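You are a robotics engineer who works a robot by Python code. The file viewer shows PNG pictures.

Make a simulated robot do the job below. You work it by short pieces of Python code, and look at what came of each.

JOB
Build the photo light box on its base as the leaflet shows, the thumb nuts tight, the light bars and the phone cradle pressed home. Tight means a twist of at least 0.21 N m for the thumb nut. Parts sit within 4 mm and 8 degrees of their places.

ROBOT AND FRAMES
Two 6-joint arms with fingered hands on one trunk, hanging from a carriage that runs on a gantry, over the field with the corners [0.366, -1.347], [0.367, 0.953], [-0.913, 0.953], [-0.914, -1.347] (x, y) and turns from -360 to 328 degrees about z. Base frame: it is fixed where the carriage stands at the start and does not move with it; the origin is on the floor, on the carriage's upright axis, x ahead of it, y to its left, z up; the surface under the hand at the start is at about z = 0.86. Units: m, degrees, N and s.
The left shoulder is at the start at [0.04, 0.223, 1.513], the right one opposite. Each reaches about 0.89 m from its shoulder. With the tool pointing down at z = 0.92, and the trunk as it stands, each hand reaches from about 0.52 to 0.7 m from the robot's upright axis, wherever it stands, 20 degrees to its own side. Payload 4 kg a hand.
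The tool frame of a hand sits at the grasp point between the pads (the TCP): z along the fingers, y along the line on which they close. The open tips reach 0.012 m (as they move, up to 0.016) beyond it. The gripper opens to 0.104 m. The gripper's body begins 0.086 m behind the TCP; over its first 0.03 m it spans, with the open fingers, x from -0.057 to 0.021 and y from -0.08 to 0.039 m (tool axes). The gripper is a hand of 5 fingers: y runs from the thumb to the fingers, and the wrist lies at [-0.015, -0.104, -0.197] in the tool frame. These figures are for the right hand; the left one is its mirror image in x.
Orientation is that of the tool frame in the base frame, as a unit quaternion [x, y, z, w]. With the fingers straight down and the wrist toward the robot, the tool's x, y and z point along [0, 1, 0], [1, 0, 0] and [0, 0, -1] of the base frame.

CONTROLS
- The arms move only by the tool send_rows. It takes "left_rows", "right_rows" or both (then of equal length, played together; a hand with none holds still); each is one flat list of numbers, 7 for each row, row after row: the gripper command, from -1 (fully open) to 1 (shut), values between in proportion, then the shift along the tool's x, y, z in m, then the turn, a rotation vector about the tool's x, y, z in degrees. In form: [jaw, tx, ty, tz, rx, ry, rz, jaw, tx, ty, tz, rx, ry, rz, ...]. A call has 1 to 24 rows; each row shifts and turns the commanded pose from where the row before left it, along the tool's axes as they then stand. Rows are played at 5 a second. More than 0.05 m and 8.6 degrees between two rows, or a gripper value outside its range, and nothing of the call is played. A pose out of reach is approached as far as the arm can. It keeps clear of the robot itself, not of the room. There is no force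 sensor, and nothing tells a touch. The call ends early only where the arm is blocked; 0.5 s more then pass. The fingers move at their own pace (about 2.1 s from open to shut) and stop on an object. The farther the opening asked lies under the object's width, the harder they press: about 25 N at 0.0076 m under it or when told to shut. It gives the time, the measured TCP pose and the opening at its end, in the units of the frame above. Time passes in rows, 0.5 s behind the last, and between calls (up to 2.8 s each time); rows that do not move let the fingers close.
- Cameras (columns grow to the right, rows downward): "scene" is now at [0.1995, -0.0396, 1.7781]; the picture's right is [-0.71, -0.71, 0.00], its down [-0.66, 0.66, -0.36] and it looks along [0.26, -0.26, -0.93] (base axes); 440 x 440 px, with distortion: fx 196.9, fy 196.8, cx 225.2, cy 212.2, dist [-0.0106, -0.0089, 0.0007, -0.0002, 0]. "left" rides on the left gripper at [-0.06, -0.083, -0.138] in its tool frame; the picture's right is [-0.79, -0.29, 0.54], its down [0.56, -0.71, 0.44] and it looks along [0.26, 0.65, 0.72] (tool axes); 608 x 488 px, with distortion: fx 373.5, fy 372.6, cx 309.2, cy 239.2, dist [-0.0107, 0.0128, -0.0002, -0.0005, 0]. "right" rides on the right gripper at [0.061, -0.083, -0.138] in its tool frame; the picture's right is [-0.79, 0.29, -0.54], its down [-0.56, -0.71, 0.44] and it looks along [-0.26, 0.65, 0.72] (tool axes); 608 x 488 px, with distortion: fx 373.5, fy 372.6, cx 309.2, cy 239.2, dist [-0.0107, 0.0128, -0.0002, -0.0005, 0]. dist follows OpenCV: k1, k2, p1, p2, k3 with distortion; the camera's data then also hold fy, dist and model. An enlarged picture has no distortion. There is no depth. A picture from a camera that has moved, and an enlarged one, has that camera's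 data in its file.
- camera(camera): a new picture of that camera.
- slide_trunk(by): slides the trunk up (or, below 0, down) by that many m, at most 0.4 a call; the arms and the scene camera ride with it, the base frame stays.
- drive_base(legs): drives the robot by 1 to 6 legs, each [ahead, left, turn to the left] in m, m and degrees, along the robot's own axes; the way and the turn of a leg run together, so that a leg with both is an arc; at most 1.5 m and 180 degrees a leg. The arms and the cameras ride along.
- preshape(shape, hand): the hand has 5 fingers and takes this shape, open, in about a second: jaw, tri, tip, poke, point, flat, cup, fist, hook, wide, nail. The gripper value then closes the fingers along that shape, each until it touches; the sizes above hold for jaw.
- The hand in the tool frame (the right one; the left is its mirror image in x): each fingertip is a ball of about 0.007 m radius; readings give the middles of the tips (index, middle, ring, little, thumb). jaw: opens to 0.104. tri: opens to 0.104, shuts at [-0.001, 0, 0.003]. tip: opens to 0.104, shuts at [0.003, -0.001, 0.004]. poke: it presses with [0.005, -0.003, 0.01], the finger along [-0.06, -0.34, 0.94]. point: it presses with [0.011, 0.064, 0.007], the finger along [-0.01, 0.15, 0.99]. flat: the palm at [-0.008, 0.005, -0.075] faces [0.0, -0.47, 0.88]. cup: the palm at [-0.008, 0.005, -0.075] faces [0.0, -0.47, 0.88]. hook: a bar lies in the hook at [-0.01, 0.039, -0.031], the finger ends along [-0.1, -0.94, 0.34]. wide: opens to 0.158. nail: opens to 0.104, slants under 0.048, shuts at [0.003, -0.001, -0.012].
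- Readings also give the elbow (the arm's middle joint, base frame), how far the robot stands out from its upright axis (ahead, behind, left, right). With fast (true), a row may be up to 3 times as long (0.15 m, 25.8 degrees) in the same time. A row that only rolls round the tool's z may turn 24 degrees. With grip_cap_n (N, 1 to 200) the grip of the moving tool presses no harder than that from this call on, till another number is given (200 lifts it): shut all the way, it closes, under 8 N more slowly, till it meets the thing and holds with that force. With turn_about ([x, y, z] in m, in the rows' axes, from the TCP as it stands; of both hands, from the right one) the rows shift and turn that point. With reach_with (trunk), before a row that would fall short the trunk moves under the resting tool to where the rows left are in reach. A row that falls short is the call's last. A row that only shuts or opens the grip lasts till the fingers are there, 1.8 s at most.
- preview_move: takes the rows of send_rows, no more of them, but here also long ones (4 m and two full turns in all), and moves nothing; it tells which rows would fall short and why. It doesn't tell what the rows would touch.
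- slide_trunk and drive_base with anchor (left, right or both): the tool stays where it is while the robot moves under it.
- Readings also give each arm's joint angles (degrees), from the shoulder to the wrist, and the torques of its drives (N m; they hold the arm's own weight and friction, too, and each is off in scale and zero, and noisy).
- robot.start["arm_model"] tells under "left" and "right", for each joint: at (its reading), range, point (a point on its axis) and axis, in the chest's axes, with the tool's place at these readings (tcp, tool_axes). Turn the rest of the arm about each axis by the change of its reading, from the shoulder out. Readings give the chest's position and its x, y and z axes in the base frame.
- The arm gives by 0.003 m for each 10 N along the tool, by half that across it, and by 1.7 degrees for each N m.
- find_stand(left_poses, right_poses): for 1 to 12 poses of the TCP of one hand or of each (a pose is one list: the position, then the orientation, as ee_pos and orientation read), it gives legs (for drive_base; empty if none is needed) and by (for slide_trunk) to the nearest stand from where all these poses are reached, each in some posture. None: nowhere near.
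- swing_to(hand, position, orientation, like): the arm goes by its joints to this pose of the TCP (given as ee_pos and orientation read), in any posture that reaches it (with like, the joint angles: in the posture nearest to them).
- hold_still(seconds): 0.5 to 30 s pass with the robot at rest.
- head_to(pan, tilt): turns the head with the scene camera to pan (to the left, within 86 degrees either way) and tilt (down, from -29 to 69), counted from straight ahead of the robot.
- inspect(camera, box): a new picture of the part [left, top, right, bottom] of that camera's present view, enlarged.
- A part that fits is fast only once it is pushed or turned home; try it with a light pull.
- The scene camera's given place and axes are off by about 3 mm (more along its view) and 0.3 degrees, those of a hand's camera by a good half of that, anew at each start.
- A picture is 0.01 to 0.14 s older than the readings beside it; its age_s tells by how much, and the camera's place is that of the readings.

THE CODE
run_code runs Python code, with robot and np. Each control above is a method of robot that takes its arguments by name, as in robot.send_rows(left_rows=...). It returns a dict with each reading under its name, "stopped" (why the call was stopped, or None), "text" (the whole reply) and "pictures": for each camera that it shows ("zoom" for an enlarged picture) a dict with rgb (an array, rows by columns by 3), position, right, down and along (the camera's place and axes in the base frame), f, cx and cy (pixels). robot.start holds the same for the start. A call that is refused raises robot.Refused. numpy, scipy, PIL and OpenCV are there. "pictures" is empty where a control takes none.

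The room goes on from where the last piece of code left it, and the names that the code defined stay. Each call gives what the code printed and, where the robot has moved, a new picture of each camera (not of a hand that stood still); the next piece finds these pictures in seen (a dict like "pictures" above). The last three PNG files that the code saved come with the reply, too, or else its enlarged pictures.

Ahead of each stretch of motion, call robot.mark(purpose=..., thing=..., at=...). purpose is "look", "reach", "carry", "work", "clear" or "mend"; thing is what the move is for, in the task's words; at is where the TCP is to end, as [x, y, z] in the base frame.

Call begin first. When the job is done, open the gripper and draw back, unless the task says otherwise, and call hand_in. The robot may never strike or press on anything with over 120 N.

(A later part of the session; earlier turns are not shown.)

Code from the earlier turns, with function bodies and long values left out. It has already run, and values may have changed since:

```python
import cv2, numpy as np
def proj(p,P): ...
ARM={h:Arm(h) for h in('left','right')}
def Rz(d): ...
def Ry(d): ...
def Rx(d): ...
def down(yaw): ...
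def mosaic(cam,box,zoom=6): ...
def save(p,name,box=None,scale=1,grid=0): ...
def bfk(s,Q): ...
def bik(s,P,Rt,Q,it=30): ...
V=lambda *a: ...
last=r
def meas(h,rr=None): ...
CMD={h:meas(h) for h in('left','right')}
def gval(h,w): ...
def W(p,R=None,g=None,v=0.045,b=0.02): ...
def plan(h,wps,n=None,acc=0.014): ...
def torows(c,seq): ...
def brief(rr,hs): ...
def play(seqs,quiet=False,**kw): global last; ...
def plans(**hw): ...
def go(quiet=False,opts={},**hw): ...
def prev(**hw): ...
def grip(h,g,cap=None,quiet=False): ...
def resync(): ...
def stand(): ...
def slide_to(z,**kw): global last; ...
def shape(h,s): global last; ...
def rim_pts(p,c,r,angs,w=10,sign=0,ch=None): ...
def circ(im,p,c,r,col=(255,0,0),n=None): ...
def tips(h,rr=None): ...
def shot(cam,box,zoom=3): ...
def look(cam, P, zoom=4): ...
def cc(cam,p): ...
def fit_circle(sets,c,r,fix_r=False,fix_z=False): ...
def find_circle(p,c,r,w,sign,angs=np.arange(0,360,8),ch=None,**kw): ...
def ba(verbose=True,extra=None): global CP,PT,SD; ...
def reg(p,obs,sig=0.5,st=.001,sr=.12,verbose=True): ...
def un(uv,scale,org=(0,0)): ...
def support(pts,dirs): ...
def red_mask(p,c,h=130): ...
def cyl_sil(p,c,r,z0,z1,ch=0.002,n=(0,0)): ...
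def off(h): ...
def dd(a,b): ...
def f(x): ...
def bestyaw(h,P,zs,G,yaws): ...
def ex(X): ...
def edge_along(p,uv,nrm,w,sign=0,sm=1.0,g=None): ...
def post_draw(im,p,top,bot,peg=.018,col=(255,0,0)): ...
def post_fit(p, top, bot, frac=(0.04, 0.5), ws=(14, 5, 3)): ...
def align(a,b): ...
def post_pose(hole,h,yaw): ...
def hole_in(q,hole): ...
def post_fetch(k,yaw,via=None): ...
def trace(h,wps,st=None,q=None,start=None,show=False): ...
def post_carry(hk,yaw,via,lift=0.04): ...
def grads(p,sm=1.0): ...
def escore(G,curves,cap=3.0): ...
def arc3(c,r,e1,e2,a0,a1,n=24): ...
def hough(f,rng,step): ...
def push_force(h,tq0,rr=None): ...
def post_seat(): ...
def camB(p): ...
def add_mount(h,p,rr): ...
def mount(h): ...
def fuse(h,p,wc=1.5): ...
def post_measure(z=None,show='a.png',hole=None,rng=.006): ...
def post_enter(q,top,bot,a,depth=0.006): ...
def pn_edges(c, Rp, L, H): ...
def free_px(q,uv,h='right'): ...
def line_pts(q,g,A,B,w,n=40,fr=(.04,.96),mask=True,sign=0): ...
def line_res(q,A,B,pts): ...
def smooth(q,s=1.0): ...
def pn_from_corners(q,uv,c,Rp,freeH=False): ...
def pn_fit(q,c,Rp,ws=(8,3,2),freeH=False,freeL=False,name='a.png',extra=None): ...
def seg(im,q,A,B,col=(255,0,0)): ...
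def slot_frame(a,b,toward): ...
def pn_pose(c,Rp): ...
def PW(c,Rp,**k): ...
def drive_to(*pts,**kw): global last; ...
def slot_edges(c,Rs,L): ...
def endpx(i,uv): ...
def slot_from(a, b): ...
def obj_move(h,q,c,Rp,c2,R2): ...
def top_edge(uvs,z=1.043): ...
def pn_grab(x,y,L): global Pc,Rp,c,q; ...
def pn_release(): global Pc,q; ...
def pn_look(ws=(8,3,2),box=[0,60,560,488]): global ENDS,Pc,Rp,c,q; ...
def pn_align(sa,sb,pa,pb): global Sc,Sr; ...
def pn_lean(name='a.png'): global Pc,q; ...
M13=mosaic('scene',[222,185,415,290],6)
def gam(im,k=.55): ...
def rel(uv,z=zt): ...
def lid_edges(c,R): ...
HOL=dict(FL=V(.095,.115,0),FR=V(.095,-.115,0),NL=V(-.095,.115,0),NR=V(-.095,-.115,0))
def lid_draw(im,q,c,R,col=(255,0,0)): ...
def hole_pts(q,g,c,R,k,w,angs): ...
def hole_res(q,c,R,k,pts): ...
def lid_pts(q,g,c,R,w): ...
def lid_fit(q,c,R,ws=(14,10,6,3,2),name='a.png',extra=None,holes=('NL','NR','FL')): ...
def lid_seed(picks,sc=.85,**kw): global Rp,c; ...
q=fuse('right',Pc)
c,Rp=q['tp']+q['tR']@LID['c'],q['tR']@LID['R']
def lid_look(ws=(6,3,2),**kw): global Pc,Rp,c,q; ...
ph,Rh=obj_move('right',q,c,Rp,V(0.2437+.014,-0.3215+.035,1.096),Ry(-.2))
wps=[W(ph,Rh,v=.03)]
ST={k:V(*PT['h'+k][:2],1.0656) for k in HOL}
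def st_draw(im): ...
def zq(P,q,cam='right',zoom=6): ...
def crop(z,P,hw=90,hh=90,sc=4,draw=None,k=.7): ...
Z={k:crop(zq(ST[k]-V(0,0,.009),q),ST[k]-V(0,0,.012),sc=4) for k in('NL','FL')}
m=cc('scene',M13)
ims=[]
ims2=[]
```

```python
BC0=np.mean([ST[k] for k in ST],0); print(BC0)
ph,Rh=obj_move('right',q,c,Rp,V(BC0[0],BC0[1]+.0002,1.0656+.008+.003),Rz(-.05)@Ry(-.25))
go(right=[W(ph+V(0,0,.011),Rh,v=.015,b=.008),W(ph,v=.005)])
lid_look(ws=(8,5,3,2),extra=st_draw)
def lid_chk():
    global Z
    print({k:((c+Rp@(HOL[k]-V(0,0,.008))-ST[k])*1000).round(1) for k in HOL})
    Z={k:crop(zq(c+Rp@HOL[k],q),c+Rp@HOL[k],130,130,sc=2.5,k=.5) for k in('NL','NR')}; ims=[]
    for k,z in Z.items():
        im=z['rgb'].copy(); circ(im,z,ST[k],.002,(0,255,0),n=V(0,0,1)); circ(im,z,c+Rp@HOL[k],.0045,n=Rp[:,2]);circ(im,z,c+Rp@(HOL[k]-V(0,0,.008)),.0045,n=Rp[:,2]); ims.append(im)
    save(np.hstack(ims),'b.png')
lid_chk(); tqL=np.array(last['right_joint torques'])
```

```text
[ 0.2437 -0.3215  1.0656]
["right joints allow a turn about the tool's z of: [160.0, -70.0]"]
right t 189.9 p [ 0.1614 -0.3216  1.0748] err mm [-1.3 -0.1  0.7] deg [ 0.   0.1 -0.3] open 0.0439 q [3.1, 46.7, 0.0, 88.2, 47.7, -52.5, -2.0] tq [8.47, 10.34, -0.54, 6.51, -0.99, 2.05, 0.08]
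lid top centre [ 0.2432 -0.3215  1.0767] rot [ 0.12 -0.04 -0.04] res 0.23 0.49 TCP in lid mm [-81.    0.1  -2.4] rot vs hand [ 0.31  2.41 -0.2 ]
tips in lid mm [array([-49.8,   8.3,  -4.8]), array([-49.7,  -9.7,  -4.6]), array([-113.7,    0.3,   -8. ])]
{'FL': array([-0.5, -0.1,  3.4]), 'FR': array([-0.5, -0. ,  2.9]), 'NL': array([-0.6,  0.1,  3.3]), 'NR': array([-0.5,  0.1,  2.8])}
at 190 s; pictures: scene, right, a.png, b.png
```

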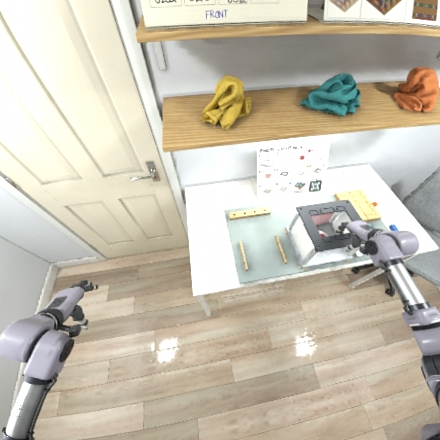

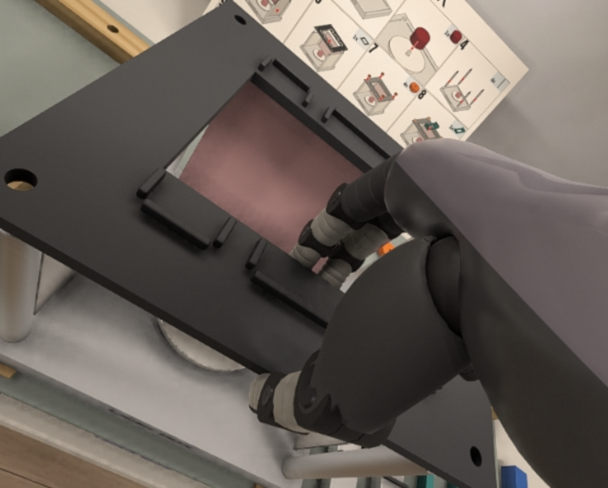

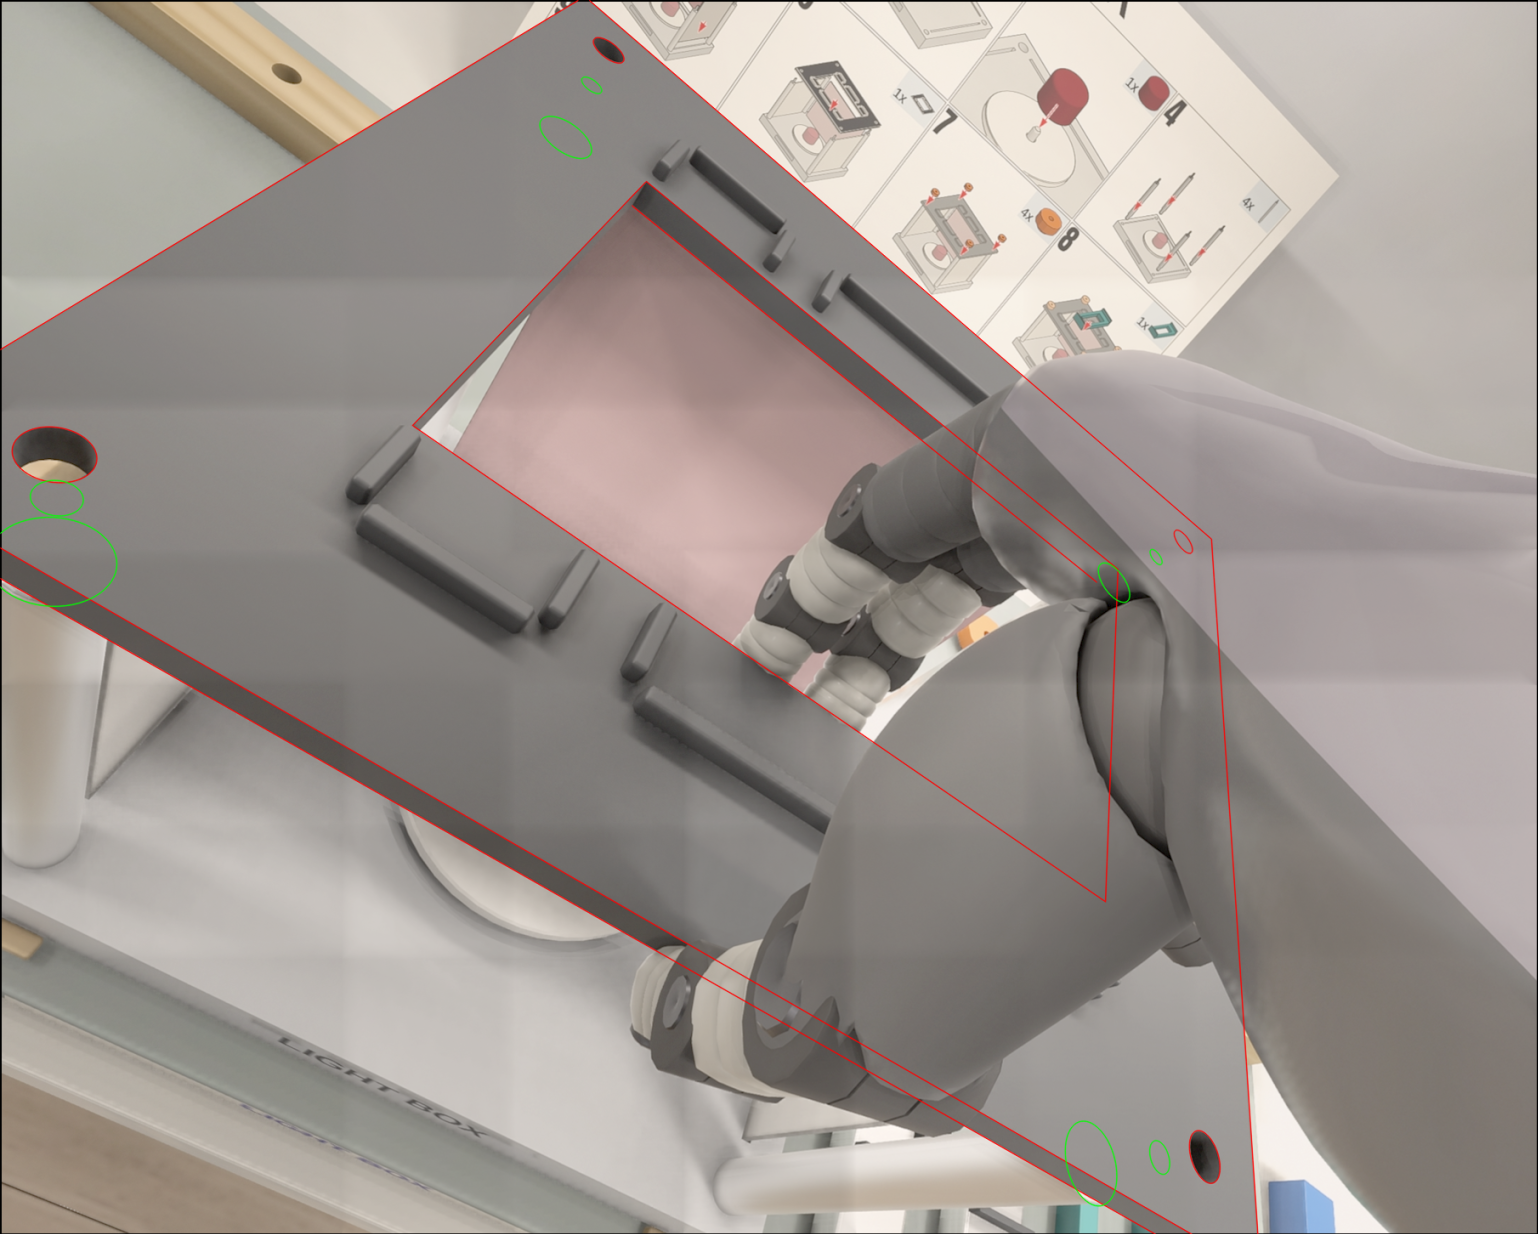

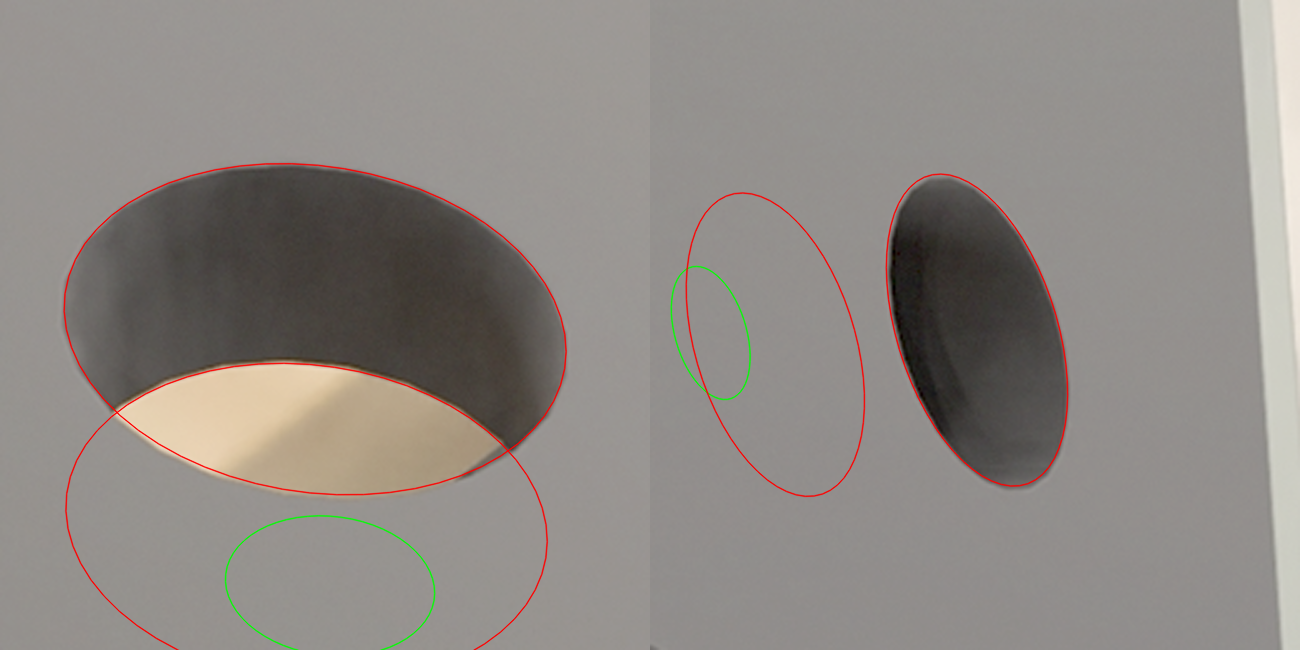

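```python
p0,R0_=CMD['right']
go(right=[W(p0+V(.0004,0,-.009),v=.003)]); N=push_force('right',tqL); print('N',N)
lid_look(ws=(10,6,3,2),extra=st_draw); lid_chk()
```

```text
["right joints allow a turn about the tool's z of: [150.0, -70.0]"]
right t 191.2 p [ 0.1624 -0.3227  1.0644] err mm [-0.7 -1.2 -0.7] deg [-0.  -0.  -0.1] open 0.0439 q [3.6, 45.5, 0.0, 86.6, 47.3, -51.8, -3.4] tq [8.56, 10.04, -0.53, 6.13, -0.97, 1.79, 0.02]
N 1.3867842584033647
lid top centre [ 0.2439 -0.3219  1.0676] rot [ 0.1  -0.07 -0.  ] res 0.24 0.48 TCP in lid mm [-81.    0.1  -2.4] rot vs hand [ 0.33  2.43 -0.2 ]
tips in lid mm [array([-49.8,   8.3,  -4.8]), array([-49.7,  -9.7,  -4.6]), array([-113.7,    0.2,   -8. ])]
{'FL': array([ 0.1, -0.4, -5.7]), 'FR': array([ 0.3, -0.4, -6.1]), 'NL': array([ 0. , -0.4, -5.9]), 'NR': array([ 0.3, -0.4, -6.3])}
at 191 s; pictures: scene, right, a.png, b.png
```

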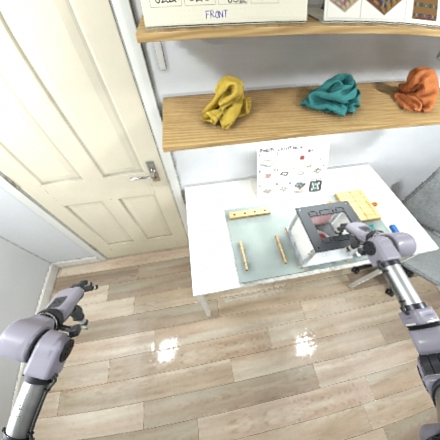

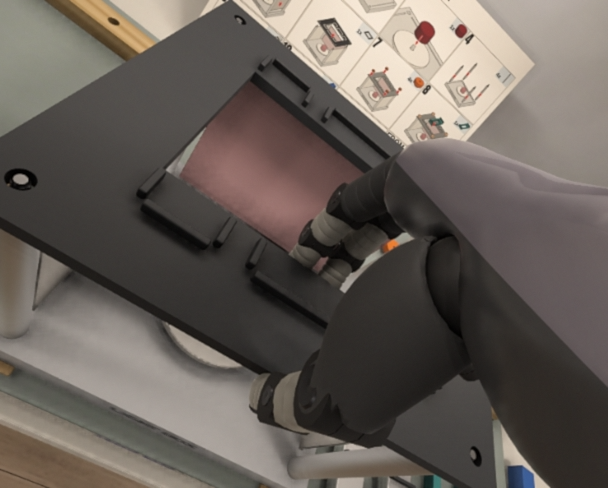

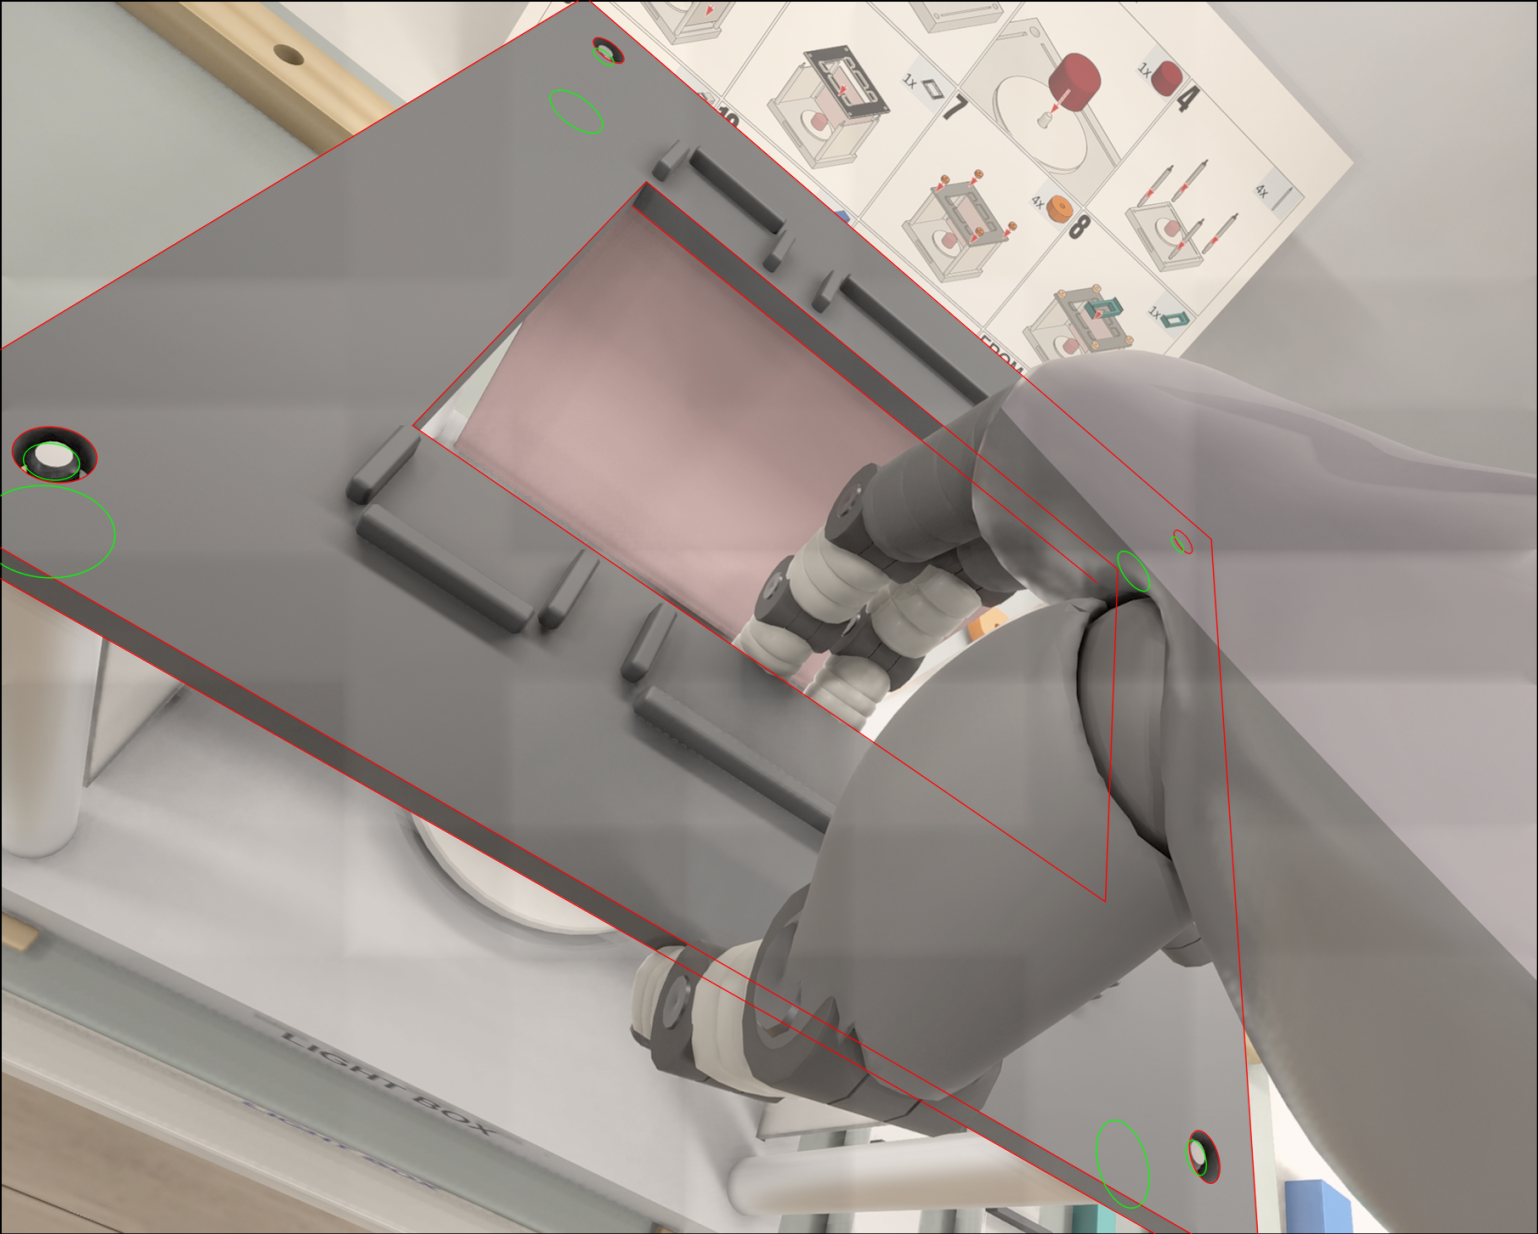

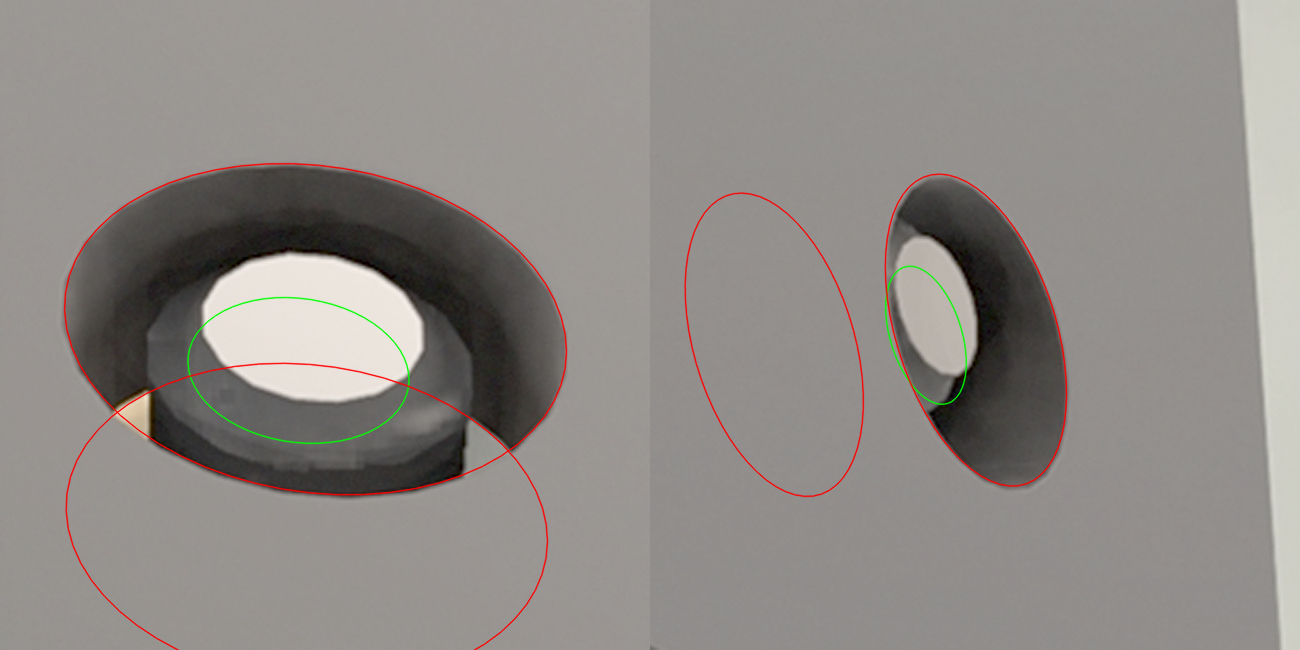

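```python
p0,R0_=CMD['right']
go(right=[W(p0+V(.0005,0,-.0128),v=.004)]); N=push_force('right',tqL); print('N',N)
robot.mark(purpose='clear',thing='lid',at=[float(x) for x in CMD['right'][0]+V(0,0,.05)])
p,R=CMD['right']
play({'right':[(p,R,gval('right',w)) for w in(.05,.058,.066,.072)]})
Pc=mosaic('right',[0,0,608,488],3); q=fuse('right',Pc); c,Rp=lid_fit(q,V(BC0[0]-.0005,BC0[1],1.0556),np.eye(3),ws=(10,6,3,2),extra=st_draw)
```

```text
["right joints allow a turn about the tool's z of: [150.0, -70.0]"]
right t 192.1 p [ 0.1634 -0.3223  1.0531] err mm [-0.2 -0.8  0.8] deg [-0.  -0.  -0.1] open 0.0439 q [4.3, 44.0, 0.0, 84.7, 46.9, -51.0, -5.1] tq [7.54, 10.06, -0.66, 5.91, -0.89, 1.71, 0.04]
N 2.3926732287767942
["right joints allow a turn about the tool's z of: [150.0, -70.0]"]
right t 194.1 p [ 0.1643 -0.3219  1.0519] err mm [ 0.7 -0.4 -0.4] deg [-0.  -0.  -0.1] open 0.0709 q [4.2, 43.9, 0.0, 84.6, 46.8, -50.9, -5.2] tq [7.13, 10.2, -0.16, 5.4, -0.77, 1.12, 0.09]
lid top centre [ 0.2415 -0.3238  1.0588] rot [0.64 0.79 0.41] res 0.76 1.86 TCP in lid mm [-77.2   2.7  -7.8] rot vs hand [0.87 3.29 0.2 ]
tips in lid mm [array([-34.3,  11.3, -10.5]), array([-34.7,  -7.3,  -8.4]), array([-120.9,    2.9,  -12.8])]
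at 194 s; pictures: scene, right, a.png
```

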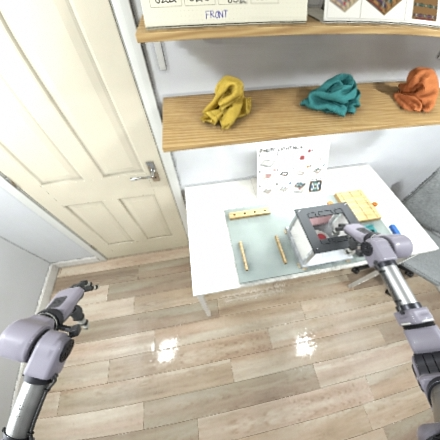

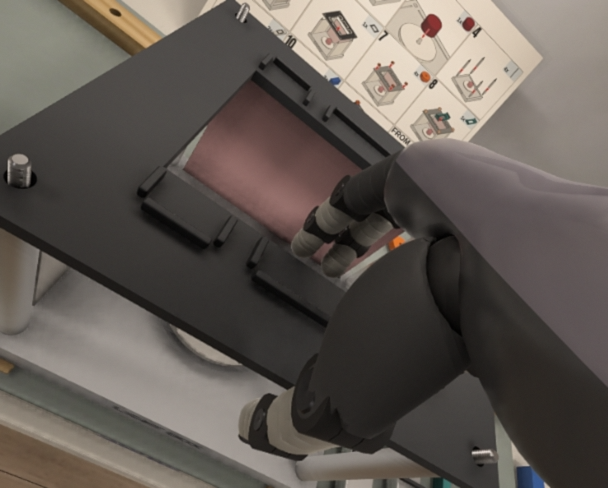

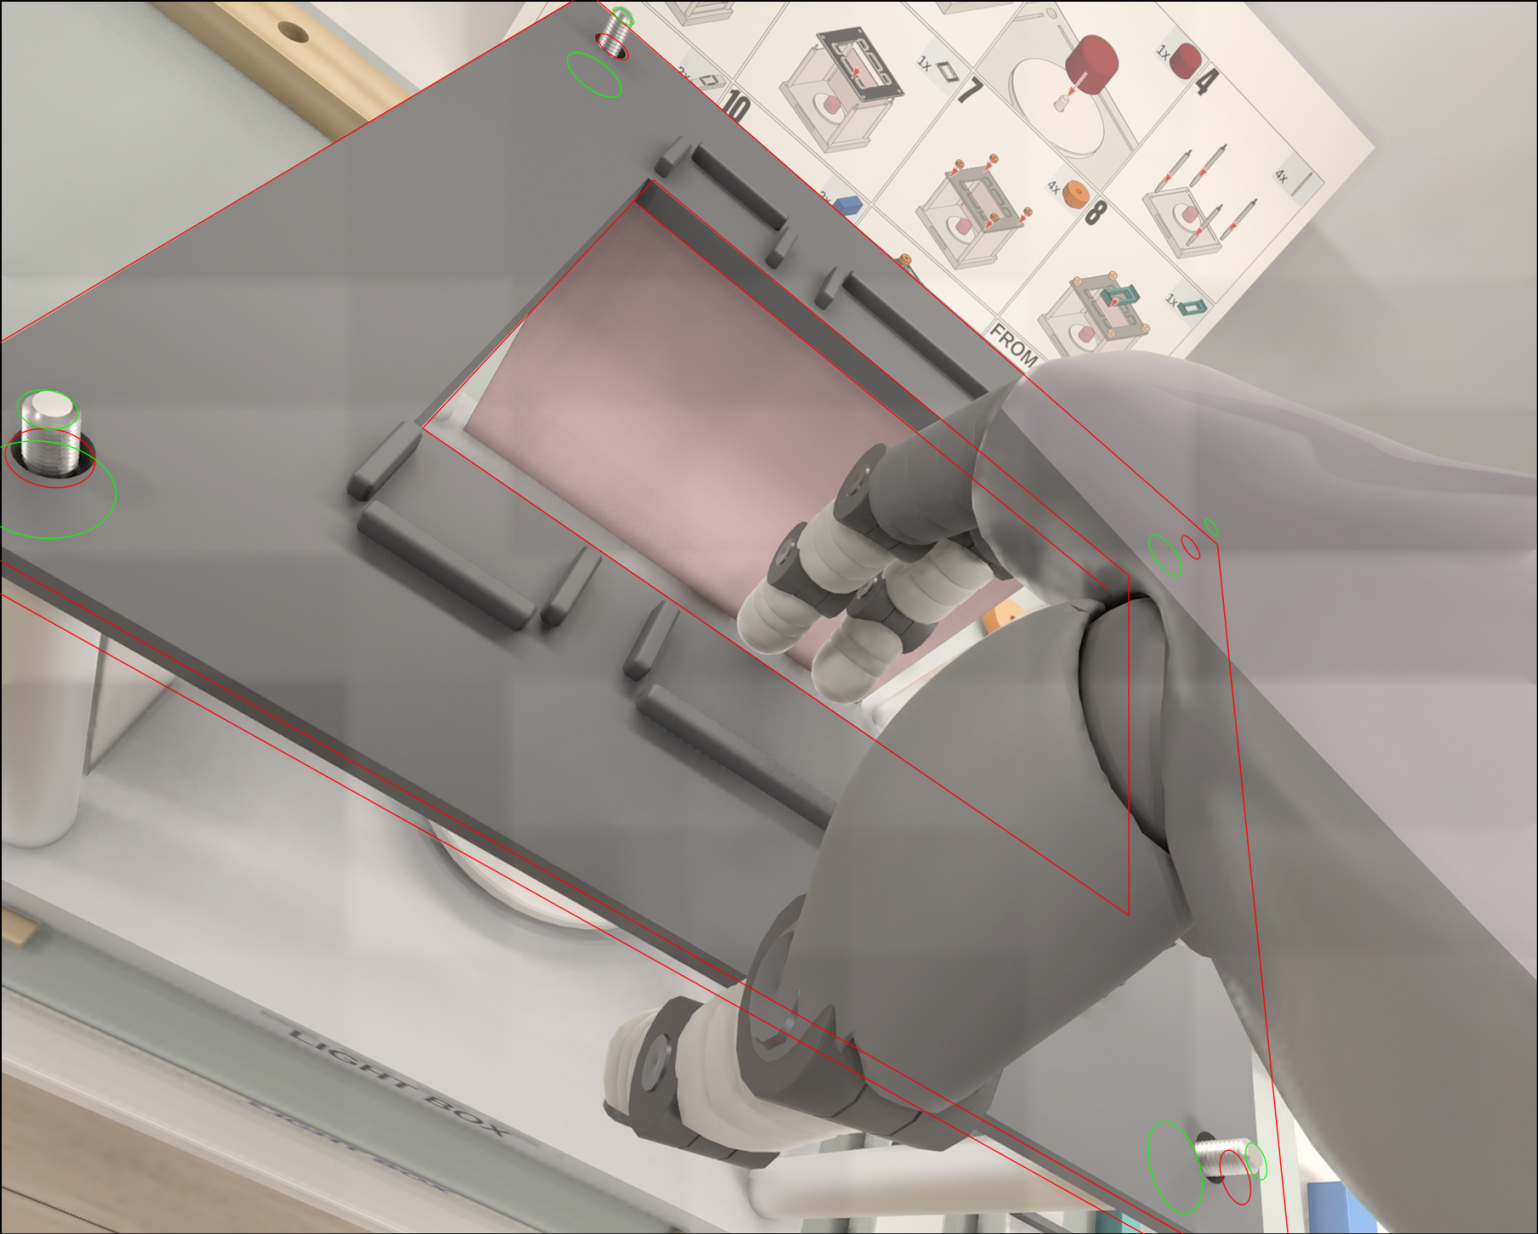

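```python
c,Rp=V(BC0[0],BC0[1],1.0556),np.eye(3)
lid_seed(dict(NL=(53,450),NR=(1208,1157),FL=(612,46),wFL=(649,179),wNL=(415,422)),holes=(),extra=st_draw)
R14=q
print({k:((c+Rp@HOL[k]-ST[k])*1000).round(1) for k in HOL})
im=gam(np.zeros((10,10,3),np.uint8))
for k in PT:
    if k.startswith('n'): print(k,PT[k])
M14=mosaic('scene',[285,185,415,290],6); save(M14,'b.png',scale=1.8)
```

```text
seed res [ 1.8 -0.1  0.   1.3 -1.2  0.2 -0.5 -1.4 -1.3 -0.1]
lid top centre [ 0.2451 -0.3215  1.0559] rot [ 0.04 -0.19 -0.  ] res 0.23 0.26 TCP in lid mm [-81.   -0.1  -3.5] rot vs hand [ 0.26  2.32 -0.21]
tips in lid mm [array([-38.1,   8.9,  -6.8]), array([-38.3,  -9.7,  -4.9]), array([-124.7,   -0.1,   -7.7])]
{'FL': array([ 1.3, -0.1, -9.3]), 'FR': array([ 1.5, -0. , -9.5]), 'NL': array([  1.2,  -0.1, -10. ]), 'NR': array([  1.4,  -0. , -10.1])}
nut1 [ 0.4074 -0.4323  0.8875]
nut2 [ 0.4684 -0.5093  0.8875]
nut3 [ 0.3395 -0.5162  0.8875]
at 194 s; pictures: a.png, b.png
```

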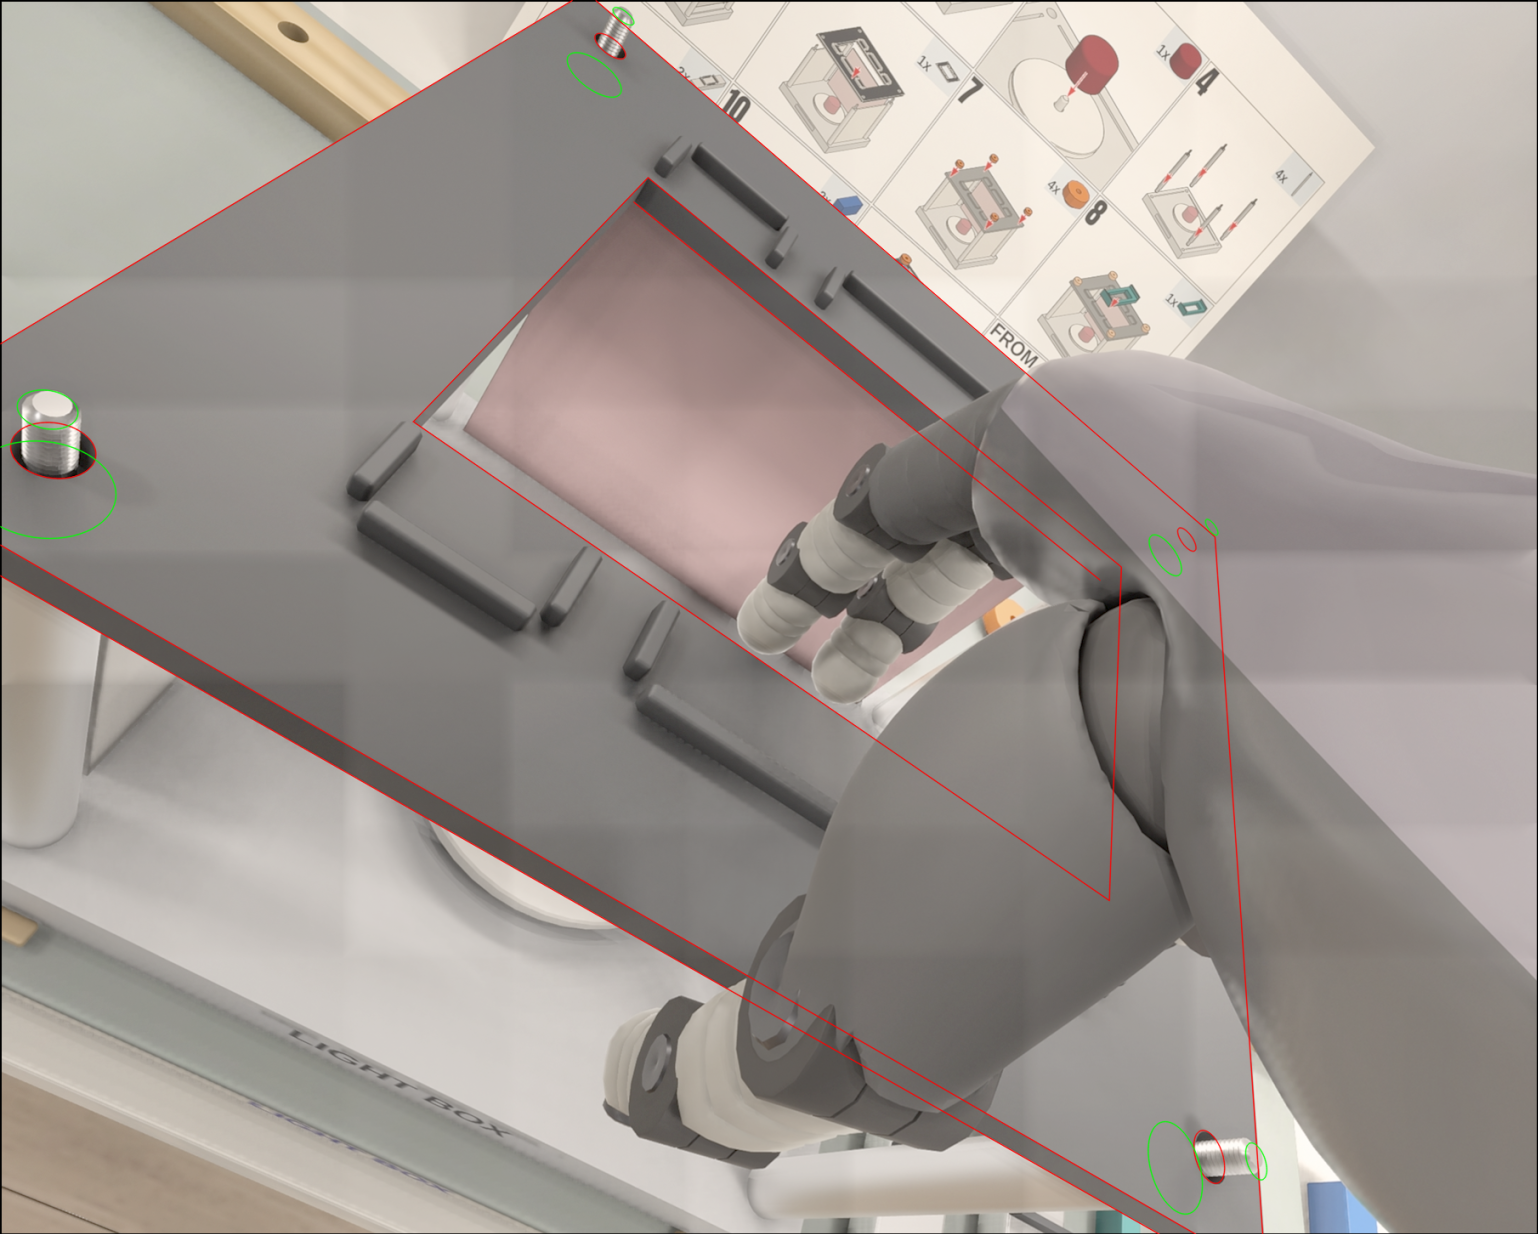

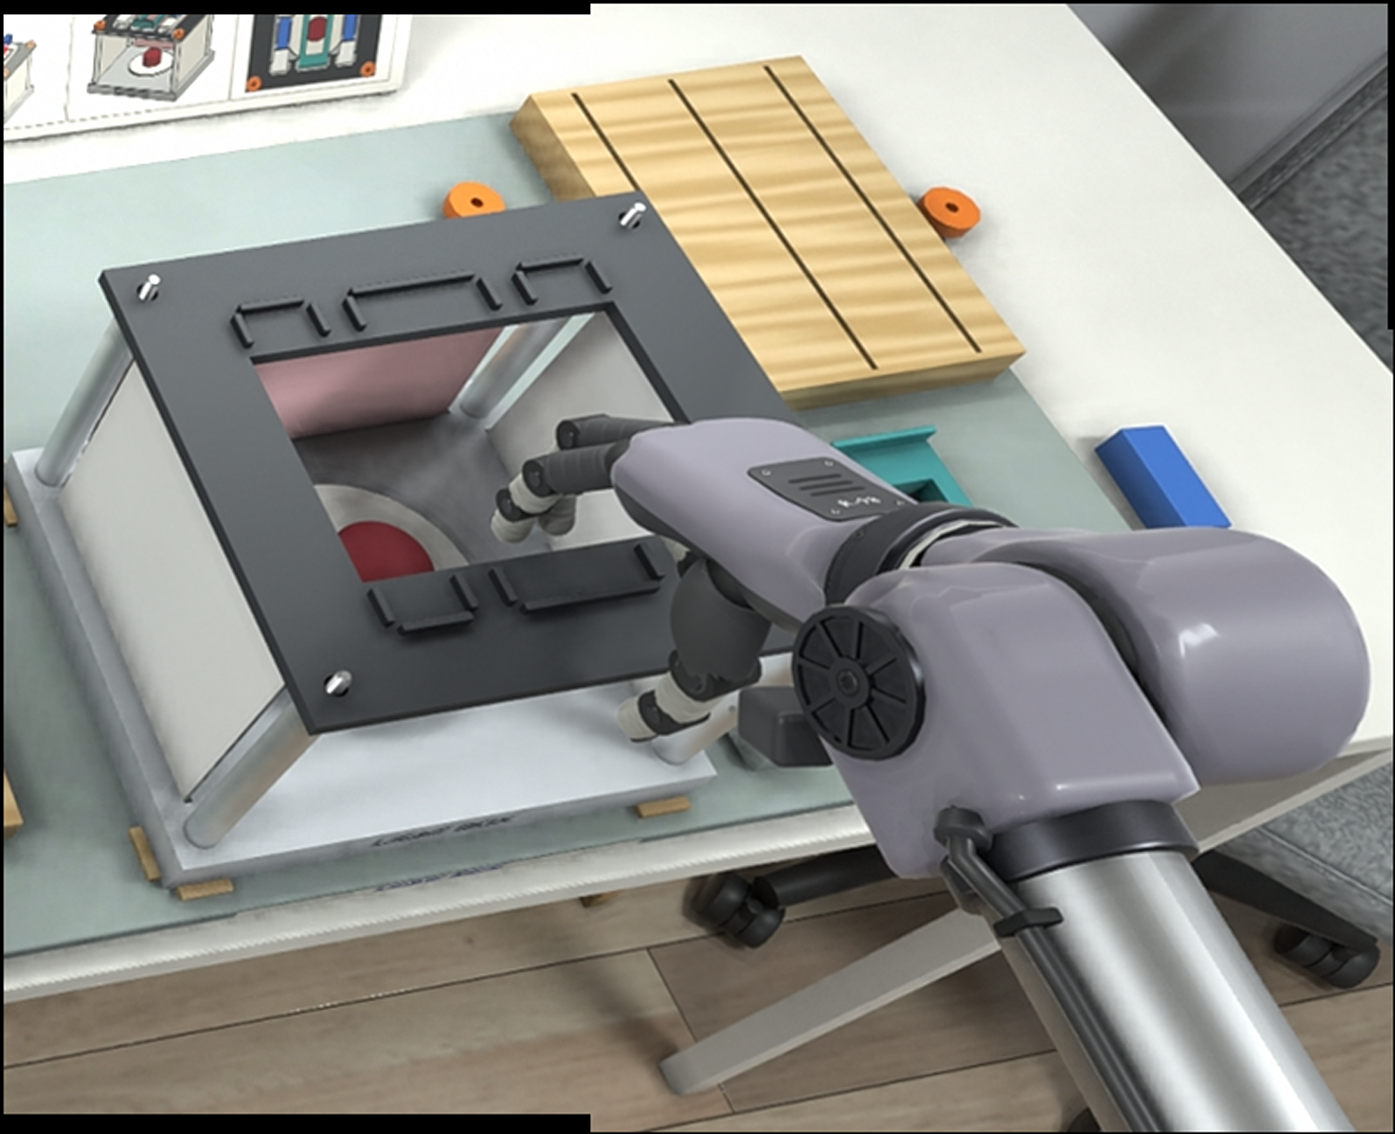

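```python
print(ARM['right'].rng)
def yaw_range(h,rel,mm=.35,y0=0):
    # rel: n x 3 TCP relative to (x,y,chest z)
    rel=np.atleast_2d(rel); n=len(rel); out=[]
    Q0=np.tile([10,35,95,10,-60,0.],(n,1)); Q0,ok0,sv,lim=bik(ARM[h],rel,np.tile(down(y0),(n,1,1)),Q0,25); ok0=ok0&(np.minimum(sv/.06,lim/15)>mm)
    for s in(1,-1):
        Q=Q0.copy(); alive=ok0.copy(); r=np.full(n,float(y0))
        for y in np.arange(10,230,10):
            Q,ok,sv,lim=bik(ARM[h],rel,np.tile(down(y0+s*y),(n,1,1)),Q,8); alive&=ok&(np.minimum(sv/.06,lim/15)>mm); r[alive]=y0+s*y
        out.append(r)
    return out
xs=np.arange(.35,.68,.04); ys=np.arange(-.65,-.14,.05)
for dz in(-.445,-.48):
    rel=np.array([[x,y,dz] for x in xs for y in ys]); hi,lo=yaw_range('right',rel)
    print('dz',dz,'   '.join('%7.2f'%y for y in ys))
    for i,x in enumerate(xs): print('%.2f   '%x,' '.join('%4d/%-4d'%(a,b) for a,b in zip(hi.reshape(len(xs),-1)[i],lo.reshape(len(xs),-1)[i])))
```

```text
[[ -66.  170.]
 [ -23.  147.]
 [   2.  144.]
 [-164.  164.]
 [-115.  115.]
 [-172.  172.]]
dz -0.445   -0.65     -0.60     -0.55     -0.50     -0.45     -0.40     -0.35     -0.30     -0.25     -0.20     -0.15
0.35       0/0       0/0       0/0       0/0       0/0     110/-90   110/-100  100/-100  100/-10     0/0       0/0   
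0.39      60/-140    0/0       0/0     100/-100  100/-100  100/-100  100/-100  100/-100   90/-20     0/0       0/0   
0.43      40/-150   70/-130   90/-120   90/-110  100/-100  100/-100  100/-100   90/-100   90/-30     0/0       0/0   
0.47      30/-130   50/-150   80/-130   90/-120   90/-110   90/-100   90/-100   90/-100   90/-40    90/0       0/0   
0.51      20/-110   40/-130   60/-140   80/-150  100/-120   90/-110   90/-110   90/-110   90/-110   90/-10     0/0   
0.55       0/-90    30/-110   40/-120   60/-130   80/-140  100/-150  100/-120  100/-120  100/-110  100/-20     0/0   
0.59       0/0      10/-90    30/-100   40/-110   60/-120   70/-120   90/-120  100/-120  110/-120  110/-40   110/0   
0.63       0/0       0/0      10/-80    30/-90    40/-90    50/-100   70/-100   70/-100   80/-100   90/-90    90/-10 
0.67       0/0       0/0       0/0       0/-60    20/-70    30/-80    40/-80    50/-80    60/-80    60/-70    70/-30 
dz -0.48   -0.65     -0.60     -0.55     -0.50     -0.45     -0.40     -0.35     -0.30     -0.25     -0.20     -0.15
0.35      60/-150    0/0       0/0     110/-110  110/-100  110/-100  110/-110  100/-110  100/-20     0/0       0/0   
0.39      50/-160   80/-140  100/-120  100/-110  100/-110  100/-110  100/-110  100/-110  100/-30     0/0       0/0   
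0.43      40/-140   60/-160   90/-130  100/-120  100/-110  100/-110  100/-110  100/-110   90/-40    90/0       0/0   
0.47      20/-120   50/-140   70/-150  100/-130  100/-120  100/-120  100/-110  100/-110  100/-60    90/-10     0/0   
0.51      10/-110   30/-120   50/-130   70/-140   90/-160  120/-130  100/-120  100/-120  100/-120  100/-10     0/0   
0.55       0/0      20/-100   40/-110   50/-120   70/-130   90/-140  100/-140  110/-140  120/-140  130/-30     0/0   
0.59       0/0       0/-80    20/-90    40/-100   50/-110   70/-110   80/-110   90/-110  100/-110  100/-110  100/0   
0.63       0/0       0/0       0/-70    20/-80    30/-90    50/-90    60/-90    70/-90    70/-90    80/-80    80/-20 
0.67       0/0       0/0       0/0       0/0      10/-60    20/-70    40/-70    50/-70    50/-70    60/-60    60/-60
at 194 s; pictures: none, as the robot has not moved
```

```python
def body(h,p,R,st=None,q=None):
    st=stand() if st is None else st; A=ARM[h]; Rb=Rz(st[2]); o=V(st[0],st[1],st[3])
    Q0=np.array([[10,35,95,10,-60,0.]]) if q is None else np.array([q],float)
    Q,ok,sv,lim=bik(A,(Rb.T@(p-o))[None],(Rb.T@R)[None],Q0,30); _,_,pts,axs=bfk(A,Q); pts=pts[0]@Rb.T+o; axs=axs[0]@Rb.T
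    m=V(1,1,1) if h=='right' else V(-1,1,1); T=lambda *a:p+R@(V(*a)*m)
    Wc=T(-.015,-.104,-.197); El=pts[2]; S=[]
    for t in np.linspace(0,1,8): S.append(('fore',Wc+(El-Wc)*t,.05 if t<.3 or t>.8 else .035))
    a5=axs[4]; S+= [('w5a',Wc+a5*.03,.05),('w5b',Wc-a5*.03,.05),('w5c',Wc+a5*.07,.048),('w5d',Wc-a5*.07,.048)]
    S+=[('neck',T(-.015,-.075,-.155),.038),('neck',T(-.017,-.045,-.12),.042),('palm',T(-.018,-.005,-.095),.042),('cam',T(.064,-.09,-.146),.032),('thumb',T(-.003,-.05,-.06),.028)]
    return S,Q[0],bool(ok[0])
S,Q,ok=body('right',*CMD['right']); print(Q,ok,last['right_elbow'],S[7])
m=cc('scene',M14); im=m['rgb'].copy()
for n,P,r in S: circ(im,m,P,r,(255,0,0) if n not in('w5c','w5d') else ((0,255,0) if n=='w5c' else (0,0,255)))
save(im,'a.png',scale=1.5)
```

```text
[  4.0422  44.089   85.1697  46.8665 -51.1411  -4.8914] True [-0.2554, -0.2293, 1.27] ('fore', array([-0.2527, -0.2338,  1.2668]), 0.05)
at 194 s; pictures: a.png
```

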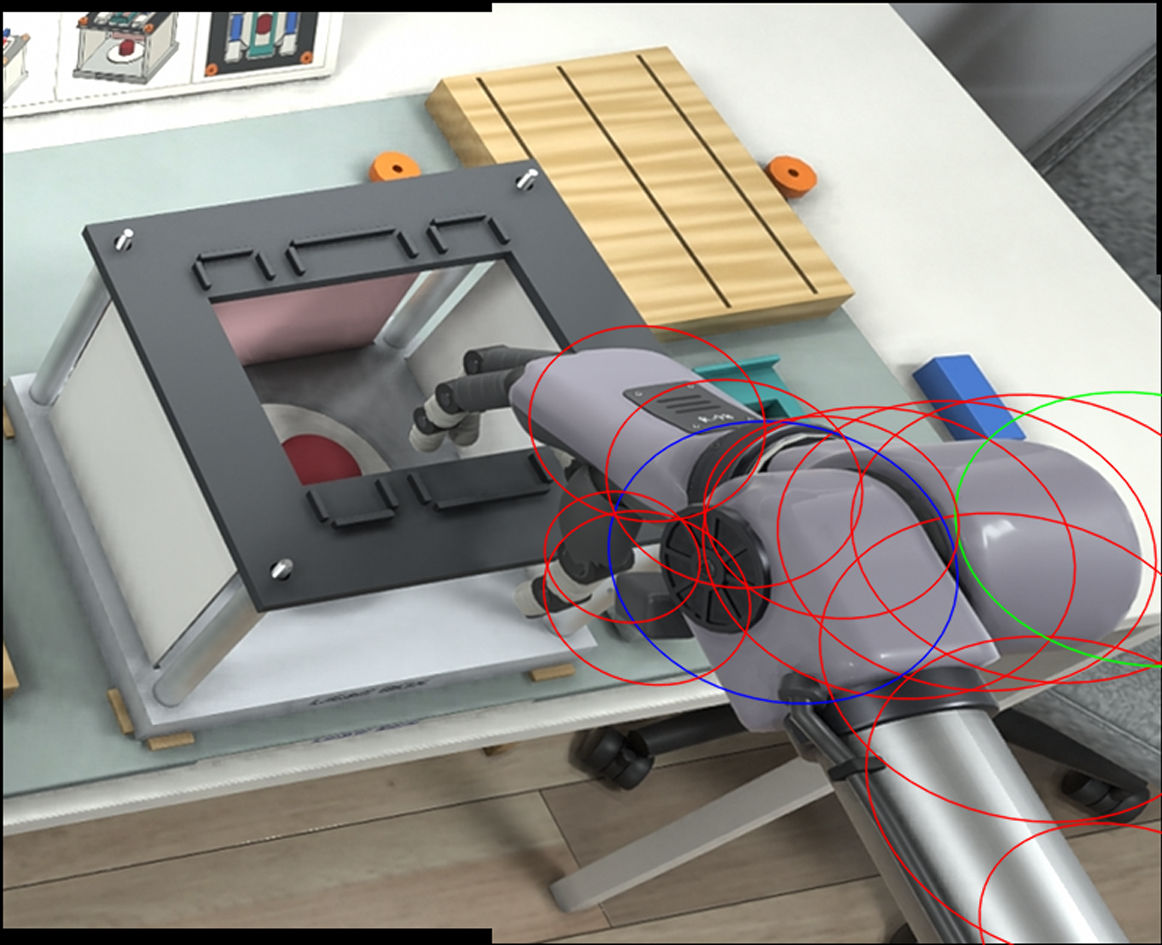

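```python
def axes(h,p,R,st=None,q=None):
    st=stand() if st is None else st; A=ARM[h]; Rb=Rz(st[2]); o=V(st[0],st[1],st[3])
    Q0=np.array([[10,35,95,10,-60,0.]]) if q is None else np.array([q],float)
    Q,ok,sv,lim=bik(A,(Rb.T@(p-o))[None],(Rb.T@R)[None],Q0,30); _,_,pts,axs=bfk(A,Q); return pts[0]@Rb.T+o,axs[0]@Rb.T,Q[0],bool(ok[0]),min(sv[0]/.06,lim[0]/15)
pts,axs,Q,ok,_=axes('right',*CMD['right']); p,R=CMD['right']
for i in range(2,6): print(i+1,pts[i],axs[i],'tool',R.T@(pts[i]-p),R.T@axs[i])
M15=mosaic('scene',[320,200,440,330],4); m=cc('scene',M15); im=m['rgb'].copy()
for i,col in((3,(255,0,0)),(4,(0,200,0)),(5,(0,0,255))):
    for t in np.arange(-.2,.21,.02):
        u,v=proj(m,pts[i]+axs[i]*t); cv2.circle(im,(int(u),int(v)),4 if abs(t)<1e-6 else 2,col,-1)
save(im,'a.png',scale=2.2)
```

```text
3 [-0.2527 -0.2338  1.2668] [-0.0514 -0.7181  0.6941] tool [ 0.0888 -0.4061 -0.2328] [-0.7203 -0.0243 -0.6932]
4 [-0.1552 -0.2609  1.246 ] [ 0.998  -0.0619  0.0099] tool [ 0.0613 -0.3097 -0.2077] [-0.0664  0.9972  0.0341]
5 [ 0.0506 -0.3363  1.2449] [-0.0613 -0.9968 -0.0508] tool [-0.015  -0.1045 -0.1973] [-0.9964 -0.0681  0.0514]
6 [ 0.0856 -0.3363  1.2025] [ 0.6362  0.0001 -0.7715] tool [-0.015  -0.0714 -0.1534] [-0.      0.6018  0.7986]
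at 194 s; pictures: a.png
```

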